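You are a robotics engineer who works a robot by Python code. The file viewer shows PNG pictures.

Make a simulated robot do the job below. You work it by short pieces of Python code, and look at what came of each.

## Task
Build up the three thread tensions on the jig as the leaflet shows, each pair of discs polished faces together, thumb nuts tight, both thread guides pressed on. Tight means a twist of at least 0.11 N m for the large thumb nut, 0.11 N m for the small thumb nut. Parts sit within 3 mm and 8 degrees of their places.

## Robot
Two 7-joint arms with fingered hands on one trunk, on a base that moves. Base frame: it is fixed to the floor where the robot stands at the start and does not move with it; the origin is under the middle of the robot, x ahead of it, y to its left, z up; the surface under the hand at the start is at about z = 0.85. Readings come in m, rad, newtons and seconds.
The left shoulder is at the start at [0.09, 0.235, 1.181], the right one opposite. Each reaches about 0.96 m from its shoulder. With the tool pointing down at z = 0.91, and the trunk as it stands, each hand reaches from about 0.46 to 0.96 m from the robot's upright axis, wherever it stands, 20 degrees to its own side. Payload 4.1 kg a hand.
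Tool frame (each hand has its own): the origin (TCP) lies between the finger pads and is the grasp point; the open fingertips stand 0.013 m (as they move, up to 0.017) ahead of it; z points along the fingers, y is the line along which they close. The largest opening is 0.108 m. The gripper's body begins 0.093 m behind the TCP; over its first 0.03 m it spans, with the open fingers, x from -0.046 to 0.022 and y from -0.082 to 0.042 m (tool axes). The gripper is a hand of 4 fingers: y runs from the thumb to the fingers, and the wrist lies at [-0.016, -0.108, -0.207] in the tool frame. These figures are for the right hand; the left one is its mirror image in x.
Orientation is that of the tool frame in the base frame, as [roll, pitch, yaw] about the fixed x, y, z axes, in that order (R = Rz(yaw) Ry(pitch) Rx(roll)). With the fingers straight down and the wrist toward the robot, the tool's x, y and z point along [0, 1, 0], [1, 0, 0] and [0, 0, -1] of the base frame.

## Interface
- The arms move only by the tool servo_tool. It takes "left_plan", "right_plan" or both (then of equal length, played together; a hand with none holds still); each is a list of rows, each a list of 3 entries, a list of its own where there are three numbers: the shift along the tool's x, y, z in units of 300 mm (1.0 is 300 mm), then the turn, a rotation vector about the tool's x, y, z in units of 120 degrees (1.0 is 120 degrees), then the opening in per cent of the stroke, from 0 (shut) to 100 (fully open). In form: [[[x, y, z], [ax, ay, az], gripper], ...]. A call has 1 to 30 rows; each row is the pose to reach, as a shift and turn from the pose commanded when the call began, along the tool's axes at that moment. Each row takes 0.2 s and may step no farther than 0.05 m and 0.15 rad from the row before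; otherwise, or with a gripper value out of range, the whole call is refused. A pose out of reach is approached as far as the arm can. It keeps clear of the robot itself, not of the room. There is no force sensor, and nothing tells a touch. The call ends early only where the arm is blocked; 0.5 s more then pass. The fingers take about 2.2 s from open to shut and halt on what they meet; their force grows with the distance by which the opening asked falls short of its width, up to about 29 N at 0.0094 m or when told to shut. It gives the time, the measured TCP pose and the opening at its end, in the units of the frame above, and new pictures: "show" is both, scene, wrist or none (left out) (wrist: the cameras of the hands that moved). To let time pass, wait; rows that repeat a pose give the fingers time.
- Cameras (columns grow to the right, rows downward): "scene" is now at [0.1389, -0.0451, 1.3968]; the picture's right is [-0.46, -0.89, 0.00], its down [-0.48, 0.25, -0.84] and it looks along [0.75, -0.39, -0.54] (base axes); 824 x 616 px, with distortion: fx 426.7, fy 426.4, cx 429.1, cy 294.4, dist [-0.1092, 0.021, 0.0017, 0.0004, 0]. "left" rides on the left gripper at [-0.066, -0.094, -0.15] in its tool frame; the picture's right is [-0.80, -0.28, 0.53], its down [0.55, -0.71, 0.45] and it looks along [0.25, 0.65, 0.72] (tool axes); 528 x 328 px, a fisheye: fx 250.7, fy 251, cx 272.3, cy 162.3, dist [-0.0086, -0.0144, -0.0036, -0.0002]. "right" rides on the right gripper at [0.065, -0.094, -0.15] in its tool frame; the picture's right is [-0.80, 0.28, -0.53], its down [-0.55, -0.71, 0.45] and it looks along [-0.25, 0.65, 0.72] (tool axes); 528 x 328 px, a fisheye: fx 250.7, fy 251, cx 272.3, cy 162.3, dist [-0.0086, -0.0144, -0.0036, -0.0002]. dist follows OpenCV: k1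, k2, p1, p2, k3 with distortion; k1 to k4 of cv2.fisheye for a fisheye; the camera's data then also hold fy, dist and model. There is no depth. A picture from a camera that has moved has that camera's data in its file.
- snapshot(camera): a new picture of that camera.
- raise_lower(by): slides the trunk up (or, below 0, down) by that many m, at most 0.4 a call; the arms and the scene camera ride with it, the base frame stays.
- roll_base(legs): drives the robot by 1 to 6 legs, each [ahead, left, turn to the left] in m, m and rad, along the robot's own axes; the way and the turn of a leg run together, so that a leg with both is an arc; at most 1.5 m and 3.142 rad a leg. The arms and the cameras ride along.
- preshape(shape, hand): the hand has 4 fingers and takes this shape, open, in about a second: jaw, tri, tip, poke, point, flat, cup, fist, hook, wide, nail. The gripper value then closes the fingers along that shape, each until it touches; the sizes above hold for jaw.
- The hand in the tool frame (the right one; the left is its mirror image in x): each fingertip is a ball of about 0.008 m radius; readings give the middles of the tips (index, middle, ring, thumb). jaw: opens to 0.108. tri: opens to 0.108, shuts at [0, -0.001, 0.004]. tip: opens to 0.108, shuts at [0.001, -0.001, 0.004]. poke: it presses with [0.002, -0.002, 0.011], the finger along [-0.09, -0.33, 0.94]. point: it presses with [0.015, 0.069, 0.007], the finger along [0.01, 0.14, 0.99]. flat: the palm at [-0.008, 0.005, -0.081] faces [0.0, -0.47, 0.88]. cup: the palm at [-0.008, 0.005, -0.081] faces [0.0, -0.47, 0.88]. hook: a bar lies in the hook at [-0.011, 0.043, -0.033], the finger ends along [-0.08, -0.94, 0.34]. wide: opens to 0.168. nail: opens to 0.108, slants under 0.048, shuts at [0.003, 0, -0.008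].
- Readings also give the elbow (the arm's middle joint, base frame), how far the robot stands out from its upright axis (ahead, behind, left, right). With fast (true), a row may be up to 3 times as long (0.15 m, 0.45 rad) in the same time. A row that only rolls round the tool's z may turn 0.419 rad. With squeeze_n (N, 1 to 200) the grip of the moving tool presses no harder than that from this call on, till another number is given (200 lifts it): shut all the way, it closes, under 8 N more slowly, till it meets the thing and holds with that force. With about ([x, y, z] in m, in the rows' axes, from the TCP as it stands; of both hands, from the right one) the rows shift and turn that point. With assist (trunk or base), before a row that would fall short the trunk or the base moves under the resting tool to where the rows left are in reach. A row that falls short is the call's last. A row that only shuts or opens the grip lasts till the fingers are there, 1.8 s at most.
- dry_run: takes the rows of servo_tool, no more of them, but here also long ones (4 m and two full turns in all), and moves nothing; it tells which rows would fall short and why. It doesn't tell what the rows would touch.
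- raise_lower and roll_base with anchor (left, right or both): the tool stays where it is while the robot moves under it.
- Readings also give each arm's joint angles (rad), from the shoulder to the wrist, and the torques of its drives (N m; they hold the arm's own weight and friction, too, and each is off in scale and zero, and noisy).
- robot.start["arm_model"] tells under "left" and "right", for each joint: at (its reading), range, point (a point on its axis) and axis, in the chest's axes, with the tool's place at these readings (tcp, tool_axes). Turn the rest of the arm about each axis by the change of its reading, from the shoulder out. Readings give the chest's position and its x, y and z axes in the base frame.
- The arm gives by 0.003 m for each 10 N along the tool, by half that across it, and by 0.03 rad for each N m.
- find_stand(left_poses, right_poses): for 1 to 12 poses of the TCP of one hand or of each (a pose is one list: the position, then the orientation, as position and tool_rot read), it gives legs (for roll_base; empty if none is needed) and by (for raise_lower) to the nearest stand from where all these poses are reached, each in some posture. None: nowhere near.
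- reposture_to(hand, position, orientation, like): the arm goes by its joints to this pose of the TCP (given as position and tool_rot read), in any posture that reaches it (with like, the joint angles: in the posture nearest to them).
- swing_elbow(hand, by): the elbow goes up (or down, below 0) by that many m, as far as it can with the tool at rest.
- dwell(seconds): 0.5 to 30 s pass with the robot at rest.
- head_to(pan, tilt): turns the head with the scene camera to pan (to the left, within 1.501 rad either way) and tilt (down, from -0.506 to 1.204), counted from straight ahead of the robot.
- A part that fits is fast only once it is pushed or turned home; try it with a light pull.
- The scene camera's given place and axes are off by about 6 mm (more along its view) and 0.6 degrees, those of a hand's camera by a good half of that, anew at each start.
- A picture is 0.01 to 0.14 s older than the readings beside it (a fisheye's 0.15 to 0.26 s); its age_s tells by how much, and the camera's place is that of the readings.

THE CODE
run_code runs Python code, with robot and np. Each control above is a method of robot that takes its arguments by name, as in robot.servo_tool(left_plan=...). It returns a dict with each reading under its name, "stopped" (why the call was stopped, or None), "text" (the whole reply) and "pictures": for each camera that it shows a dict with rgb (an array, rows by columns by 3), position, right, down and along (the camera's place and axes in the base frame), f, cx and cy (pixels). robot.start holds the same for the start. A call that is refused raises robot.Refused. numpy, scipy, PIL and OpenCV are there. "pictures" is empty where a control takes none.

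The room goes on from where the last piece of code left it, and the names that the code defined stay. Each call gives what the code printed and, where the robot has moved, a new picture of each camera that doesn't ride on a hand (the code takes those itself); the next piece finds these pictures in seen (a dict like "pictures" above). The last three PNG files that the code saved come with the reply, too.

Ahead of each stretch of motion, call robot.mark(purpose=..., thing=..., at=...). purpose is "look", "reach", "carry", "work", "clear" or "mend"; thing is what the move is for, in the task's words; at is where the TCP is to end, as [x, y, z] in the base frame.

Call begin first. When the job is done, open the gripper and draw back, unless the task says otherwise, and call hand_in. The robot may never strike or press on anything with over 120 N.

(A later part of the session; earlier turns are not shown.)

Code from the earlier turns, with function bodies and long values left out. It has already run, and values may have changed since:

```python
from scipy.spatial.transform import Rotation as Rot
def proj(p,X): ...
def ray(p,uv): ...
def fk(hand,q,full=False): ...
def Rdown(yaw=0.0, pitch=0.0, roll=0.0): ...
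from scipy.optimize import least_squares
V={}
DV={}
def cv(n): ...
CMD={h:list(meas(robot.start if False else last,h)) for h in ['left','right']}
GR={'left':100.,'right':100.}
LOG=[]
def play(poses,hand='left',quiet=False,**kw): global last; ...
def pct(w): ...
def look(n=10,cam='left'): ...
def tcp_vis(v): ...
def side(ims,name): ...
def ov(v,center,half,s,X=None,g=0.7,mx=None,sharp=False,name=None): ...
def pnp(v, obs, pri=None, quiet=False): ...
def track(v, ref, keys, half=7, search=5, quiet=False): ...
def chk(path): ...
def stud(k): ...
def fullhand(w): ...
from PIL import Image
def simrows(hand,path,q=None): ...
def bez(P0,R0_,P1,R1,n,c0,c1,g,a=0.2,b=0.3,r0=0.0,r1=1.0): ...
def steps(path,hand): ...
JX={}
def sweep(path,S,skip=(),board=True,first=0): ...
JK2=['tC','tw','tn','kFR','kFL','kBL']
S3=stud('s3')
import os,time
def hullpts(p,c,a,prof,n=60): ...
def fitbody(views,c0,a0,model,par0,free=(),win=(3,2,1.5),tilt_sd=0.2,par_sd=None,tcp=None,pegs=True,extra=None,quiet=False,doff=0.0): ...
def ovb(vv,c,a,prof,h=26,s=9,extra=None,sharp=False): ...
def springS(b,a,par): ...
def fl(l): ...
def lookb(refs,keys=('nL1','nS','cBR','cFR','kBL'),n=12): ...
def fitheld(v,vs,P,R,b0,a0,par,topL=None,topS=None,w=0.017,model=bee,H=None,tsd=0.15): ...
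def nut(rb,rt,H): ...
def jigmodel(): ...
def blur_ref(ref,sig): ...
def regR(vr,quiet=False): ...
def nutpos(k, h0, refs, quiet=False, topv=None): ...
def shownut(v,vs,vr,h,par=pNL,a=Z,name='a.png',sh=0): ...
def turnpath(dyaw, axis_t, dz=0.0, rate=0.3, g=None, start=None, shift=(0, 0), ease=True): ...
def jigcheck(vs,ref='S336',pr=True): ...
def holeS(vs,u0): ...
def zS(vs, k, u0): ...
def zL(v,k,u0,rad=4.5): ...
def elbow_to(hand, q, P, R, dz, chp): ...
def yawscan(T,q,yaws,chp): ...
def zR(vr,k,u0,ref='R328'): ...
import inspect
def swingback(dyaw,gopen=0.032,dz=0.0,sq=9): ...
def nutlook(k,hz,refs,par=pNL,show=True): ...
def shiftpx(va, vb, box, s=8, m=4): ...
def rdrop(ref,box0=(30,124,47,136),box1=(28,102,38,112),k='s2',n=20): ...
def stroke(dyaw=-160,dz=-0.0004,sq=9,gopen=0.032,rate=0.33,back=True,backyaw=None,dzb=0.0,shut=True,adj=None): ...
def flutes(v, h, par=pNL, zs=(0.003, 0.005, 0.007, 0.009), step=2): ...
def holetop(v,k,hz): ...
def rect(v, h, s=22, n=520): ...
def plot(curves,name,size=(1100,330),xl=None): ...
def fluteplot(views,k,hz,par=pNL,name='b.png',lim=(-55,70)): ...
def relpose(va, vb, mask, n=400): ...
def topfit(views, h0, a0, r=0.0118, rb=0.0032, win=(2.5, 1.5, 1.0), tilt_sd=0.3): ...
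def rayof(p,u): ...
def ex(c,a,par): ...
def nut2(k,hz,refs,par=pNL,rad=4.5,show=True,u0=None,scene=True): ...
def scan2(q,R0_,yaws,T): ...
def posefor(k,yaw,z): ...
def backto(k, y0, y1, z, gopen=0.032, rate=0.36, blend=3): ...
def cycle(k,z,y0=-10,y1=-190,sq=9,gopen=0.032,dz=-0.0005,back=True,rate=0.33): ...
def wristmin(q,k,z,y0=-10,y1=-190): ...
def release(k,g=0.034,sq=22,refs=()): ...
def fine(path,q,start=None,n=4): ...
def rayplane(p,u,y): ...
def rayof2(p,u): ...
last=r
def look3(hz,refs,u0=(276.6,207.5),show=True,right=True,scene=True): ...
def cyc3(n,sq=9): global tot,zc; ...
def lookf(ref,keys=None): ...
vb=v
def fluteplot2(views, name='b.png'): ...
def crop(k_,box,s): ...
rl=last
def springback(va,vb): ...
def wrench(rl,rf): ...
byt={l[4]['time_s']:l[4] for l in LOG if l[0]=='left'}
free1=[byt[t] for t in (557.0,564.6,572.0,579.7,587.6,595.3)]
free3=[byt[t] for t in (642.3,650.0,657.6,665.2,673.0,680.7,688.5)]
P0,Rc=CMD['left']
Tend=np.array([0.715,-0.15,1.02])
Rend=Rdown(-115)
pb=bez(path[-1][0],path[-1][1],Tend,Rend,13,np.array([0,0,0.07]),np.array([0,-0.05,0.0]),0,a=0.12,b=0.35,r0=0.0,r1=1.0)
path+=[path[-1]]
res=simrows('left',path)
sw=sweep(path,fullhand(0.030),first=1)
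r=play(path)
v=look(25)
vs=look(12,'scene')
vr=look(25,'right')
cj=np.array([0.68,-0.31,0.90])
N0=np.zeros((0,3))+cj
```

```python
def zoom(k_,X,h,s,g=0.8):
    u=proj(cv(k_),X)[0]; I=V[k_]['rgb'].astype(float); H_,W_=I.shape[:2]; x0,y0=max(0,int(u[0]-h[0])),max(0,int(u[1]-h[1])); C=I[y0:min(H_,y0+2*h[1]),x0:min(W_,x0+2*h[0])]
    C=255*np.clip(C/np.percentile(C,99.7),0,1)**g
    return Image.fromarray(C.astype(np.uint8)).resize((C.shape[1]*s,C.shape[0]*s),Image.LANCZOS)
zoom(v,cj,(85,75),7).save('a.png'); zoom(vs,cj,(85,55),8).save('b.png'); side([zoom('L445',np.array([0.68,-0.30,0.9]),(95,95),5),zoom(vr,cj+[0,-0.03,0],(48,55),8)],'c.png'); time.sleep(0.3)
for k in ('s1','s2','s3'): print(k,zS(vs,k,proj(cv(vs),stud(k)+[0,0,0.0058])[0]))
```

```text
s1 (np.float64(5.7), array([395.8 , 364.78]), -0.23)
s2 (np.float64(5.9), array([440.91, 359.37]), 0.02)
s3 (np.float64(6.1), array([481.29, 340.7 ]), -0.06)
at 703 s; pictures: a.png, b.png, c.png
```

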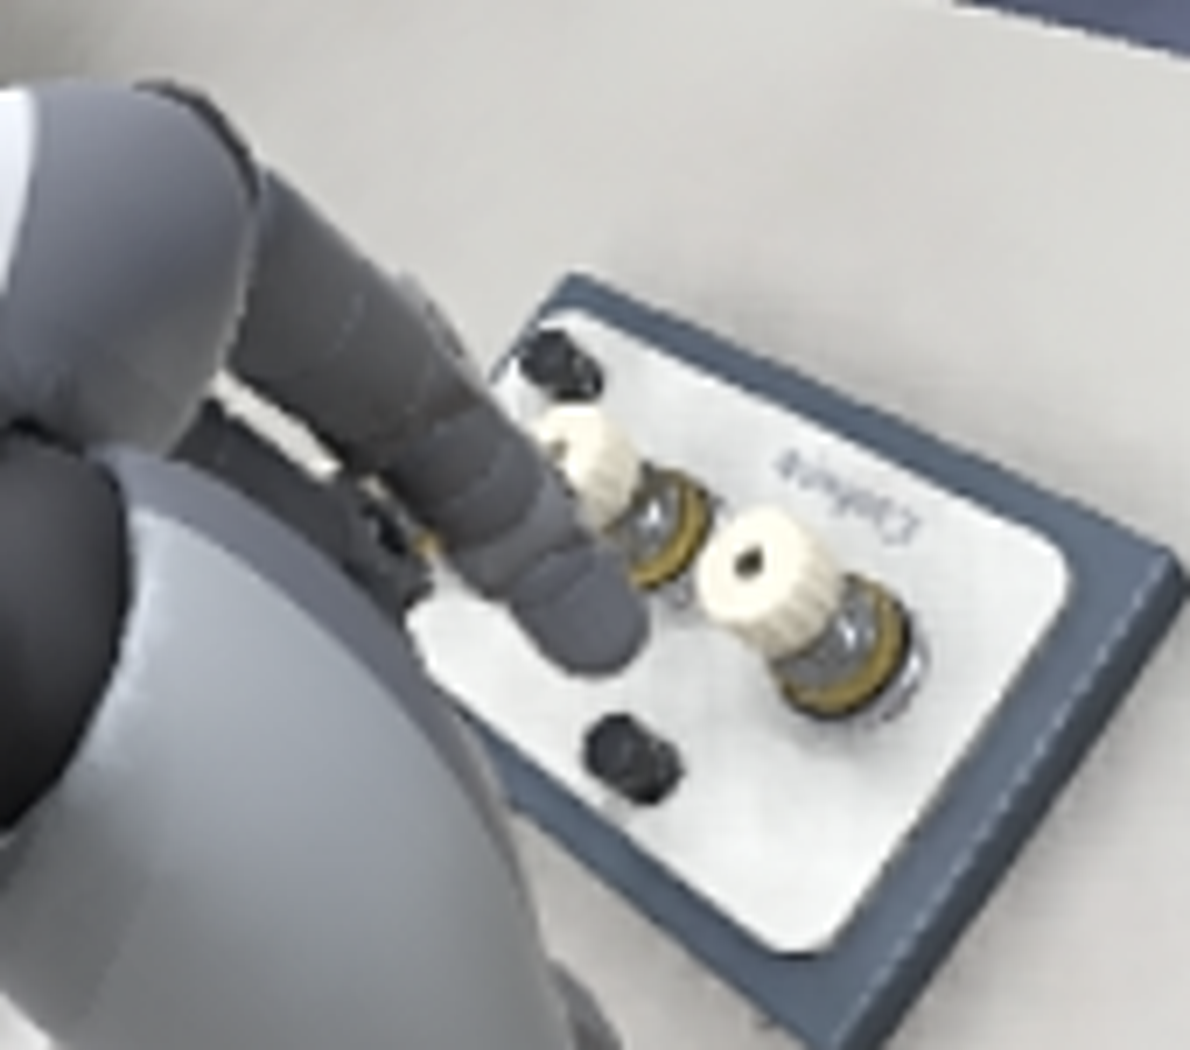

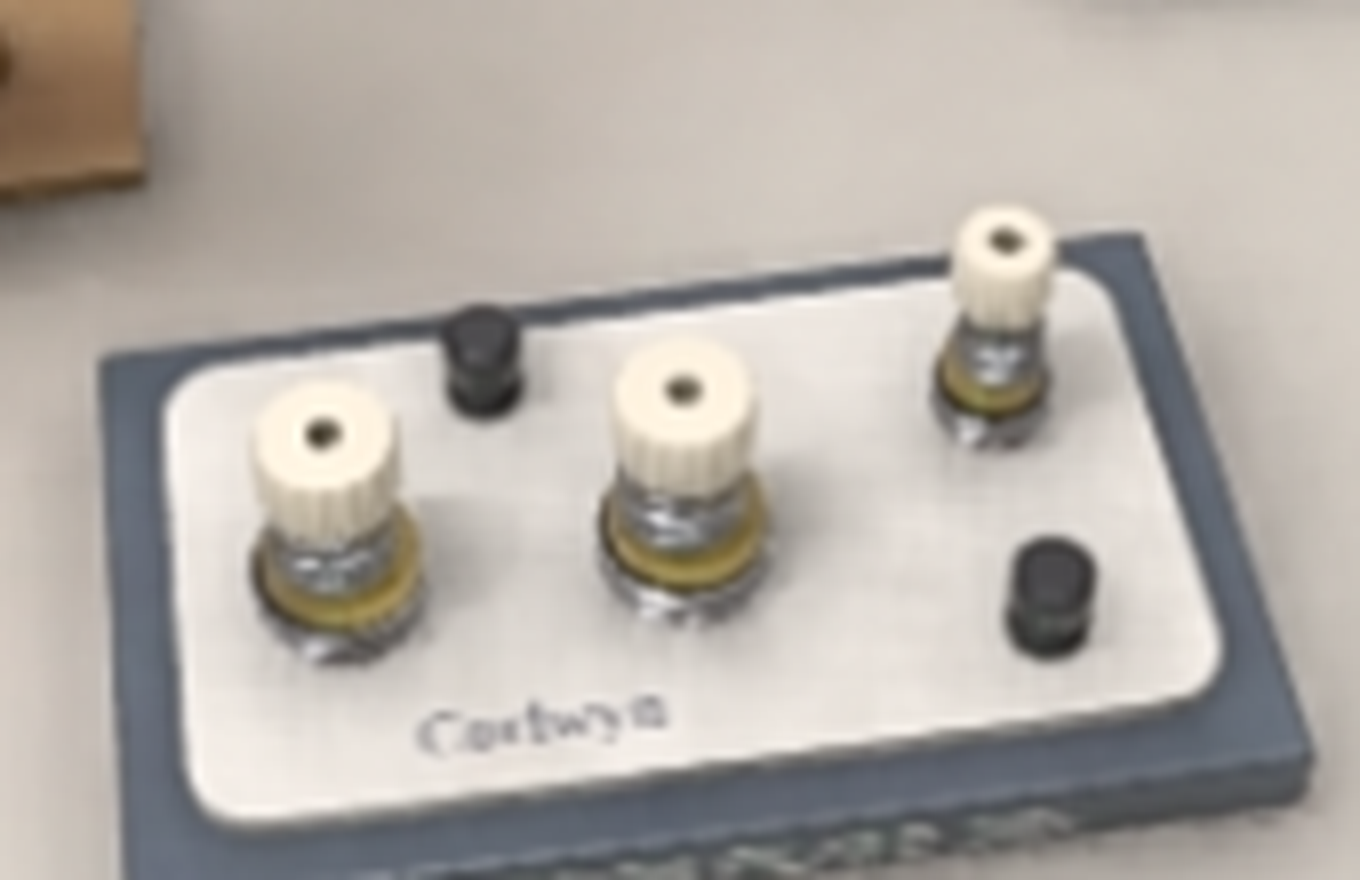

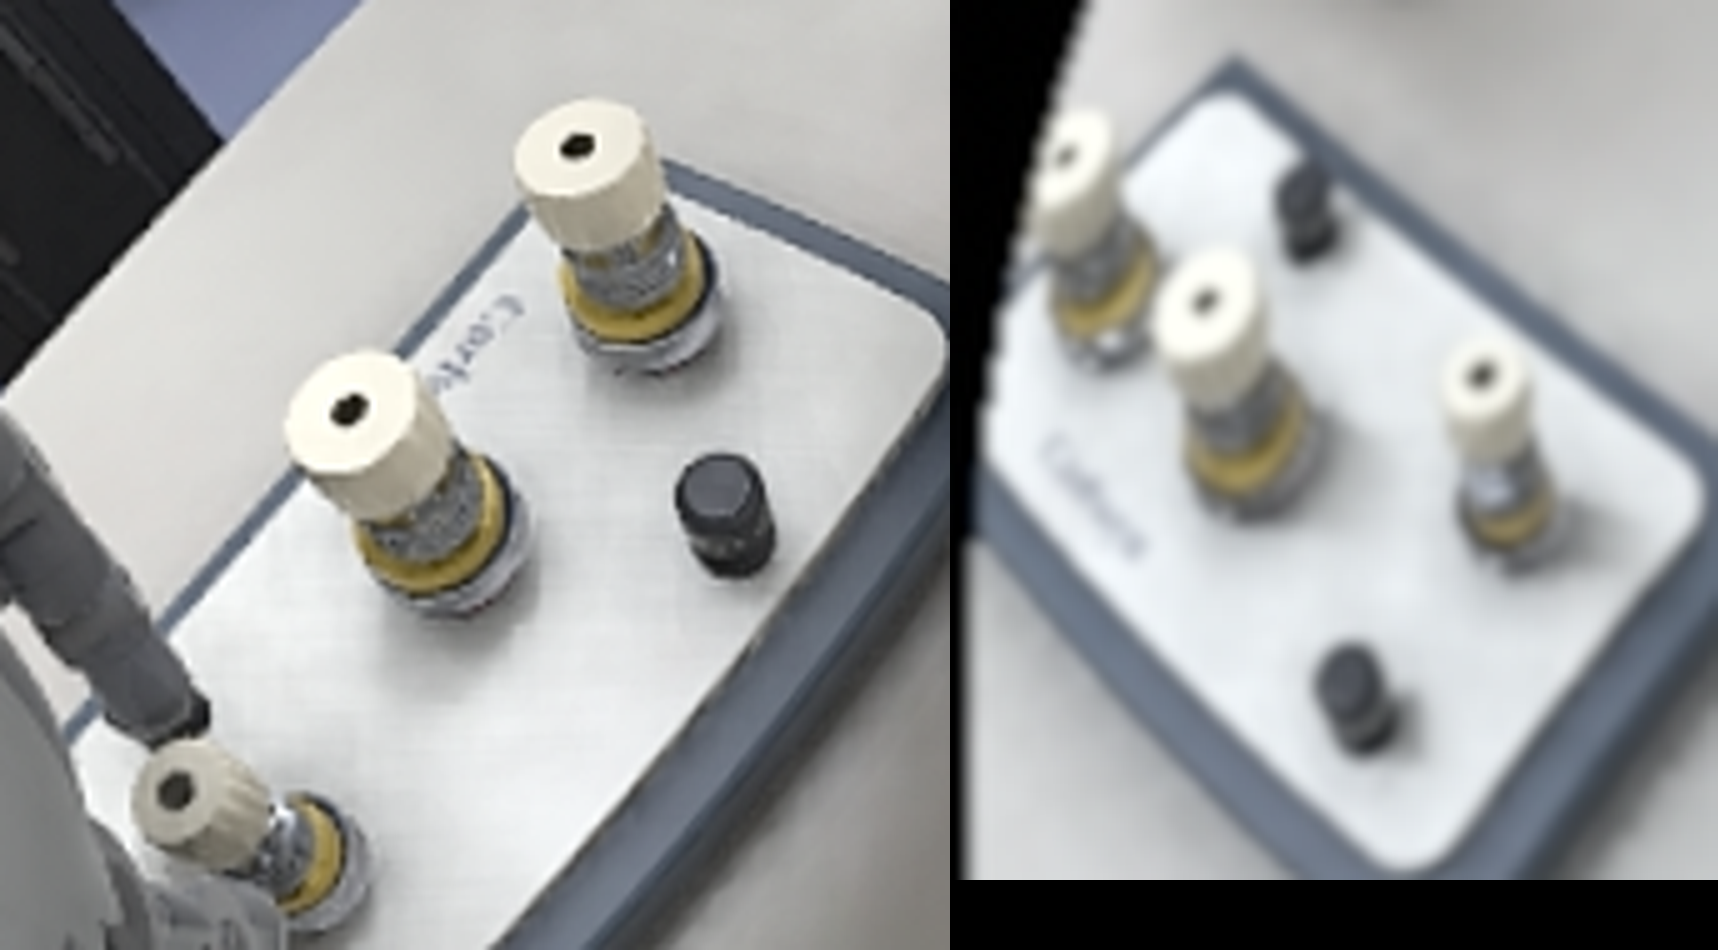

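Request:
hand_in()

```text
Handed in.
```

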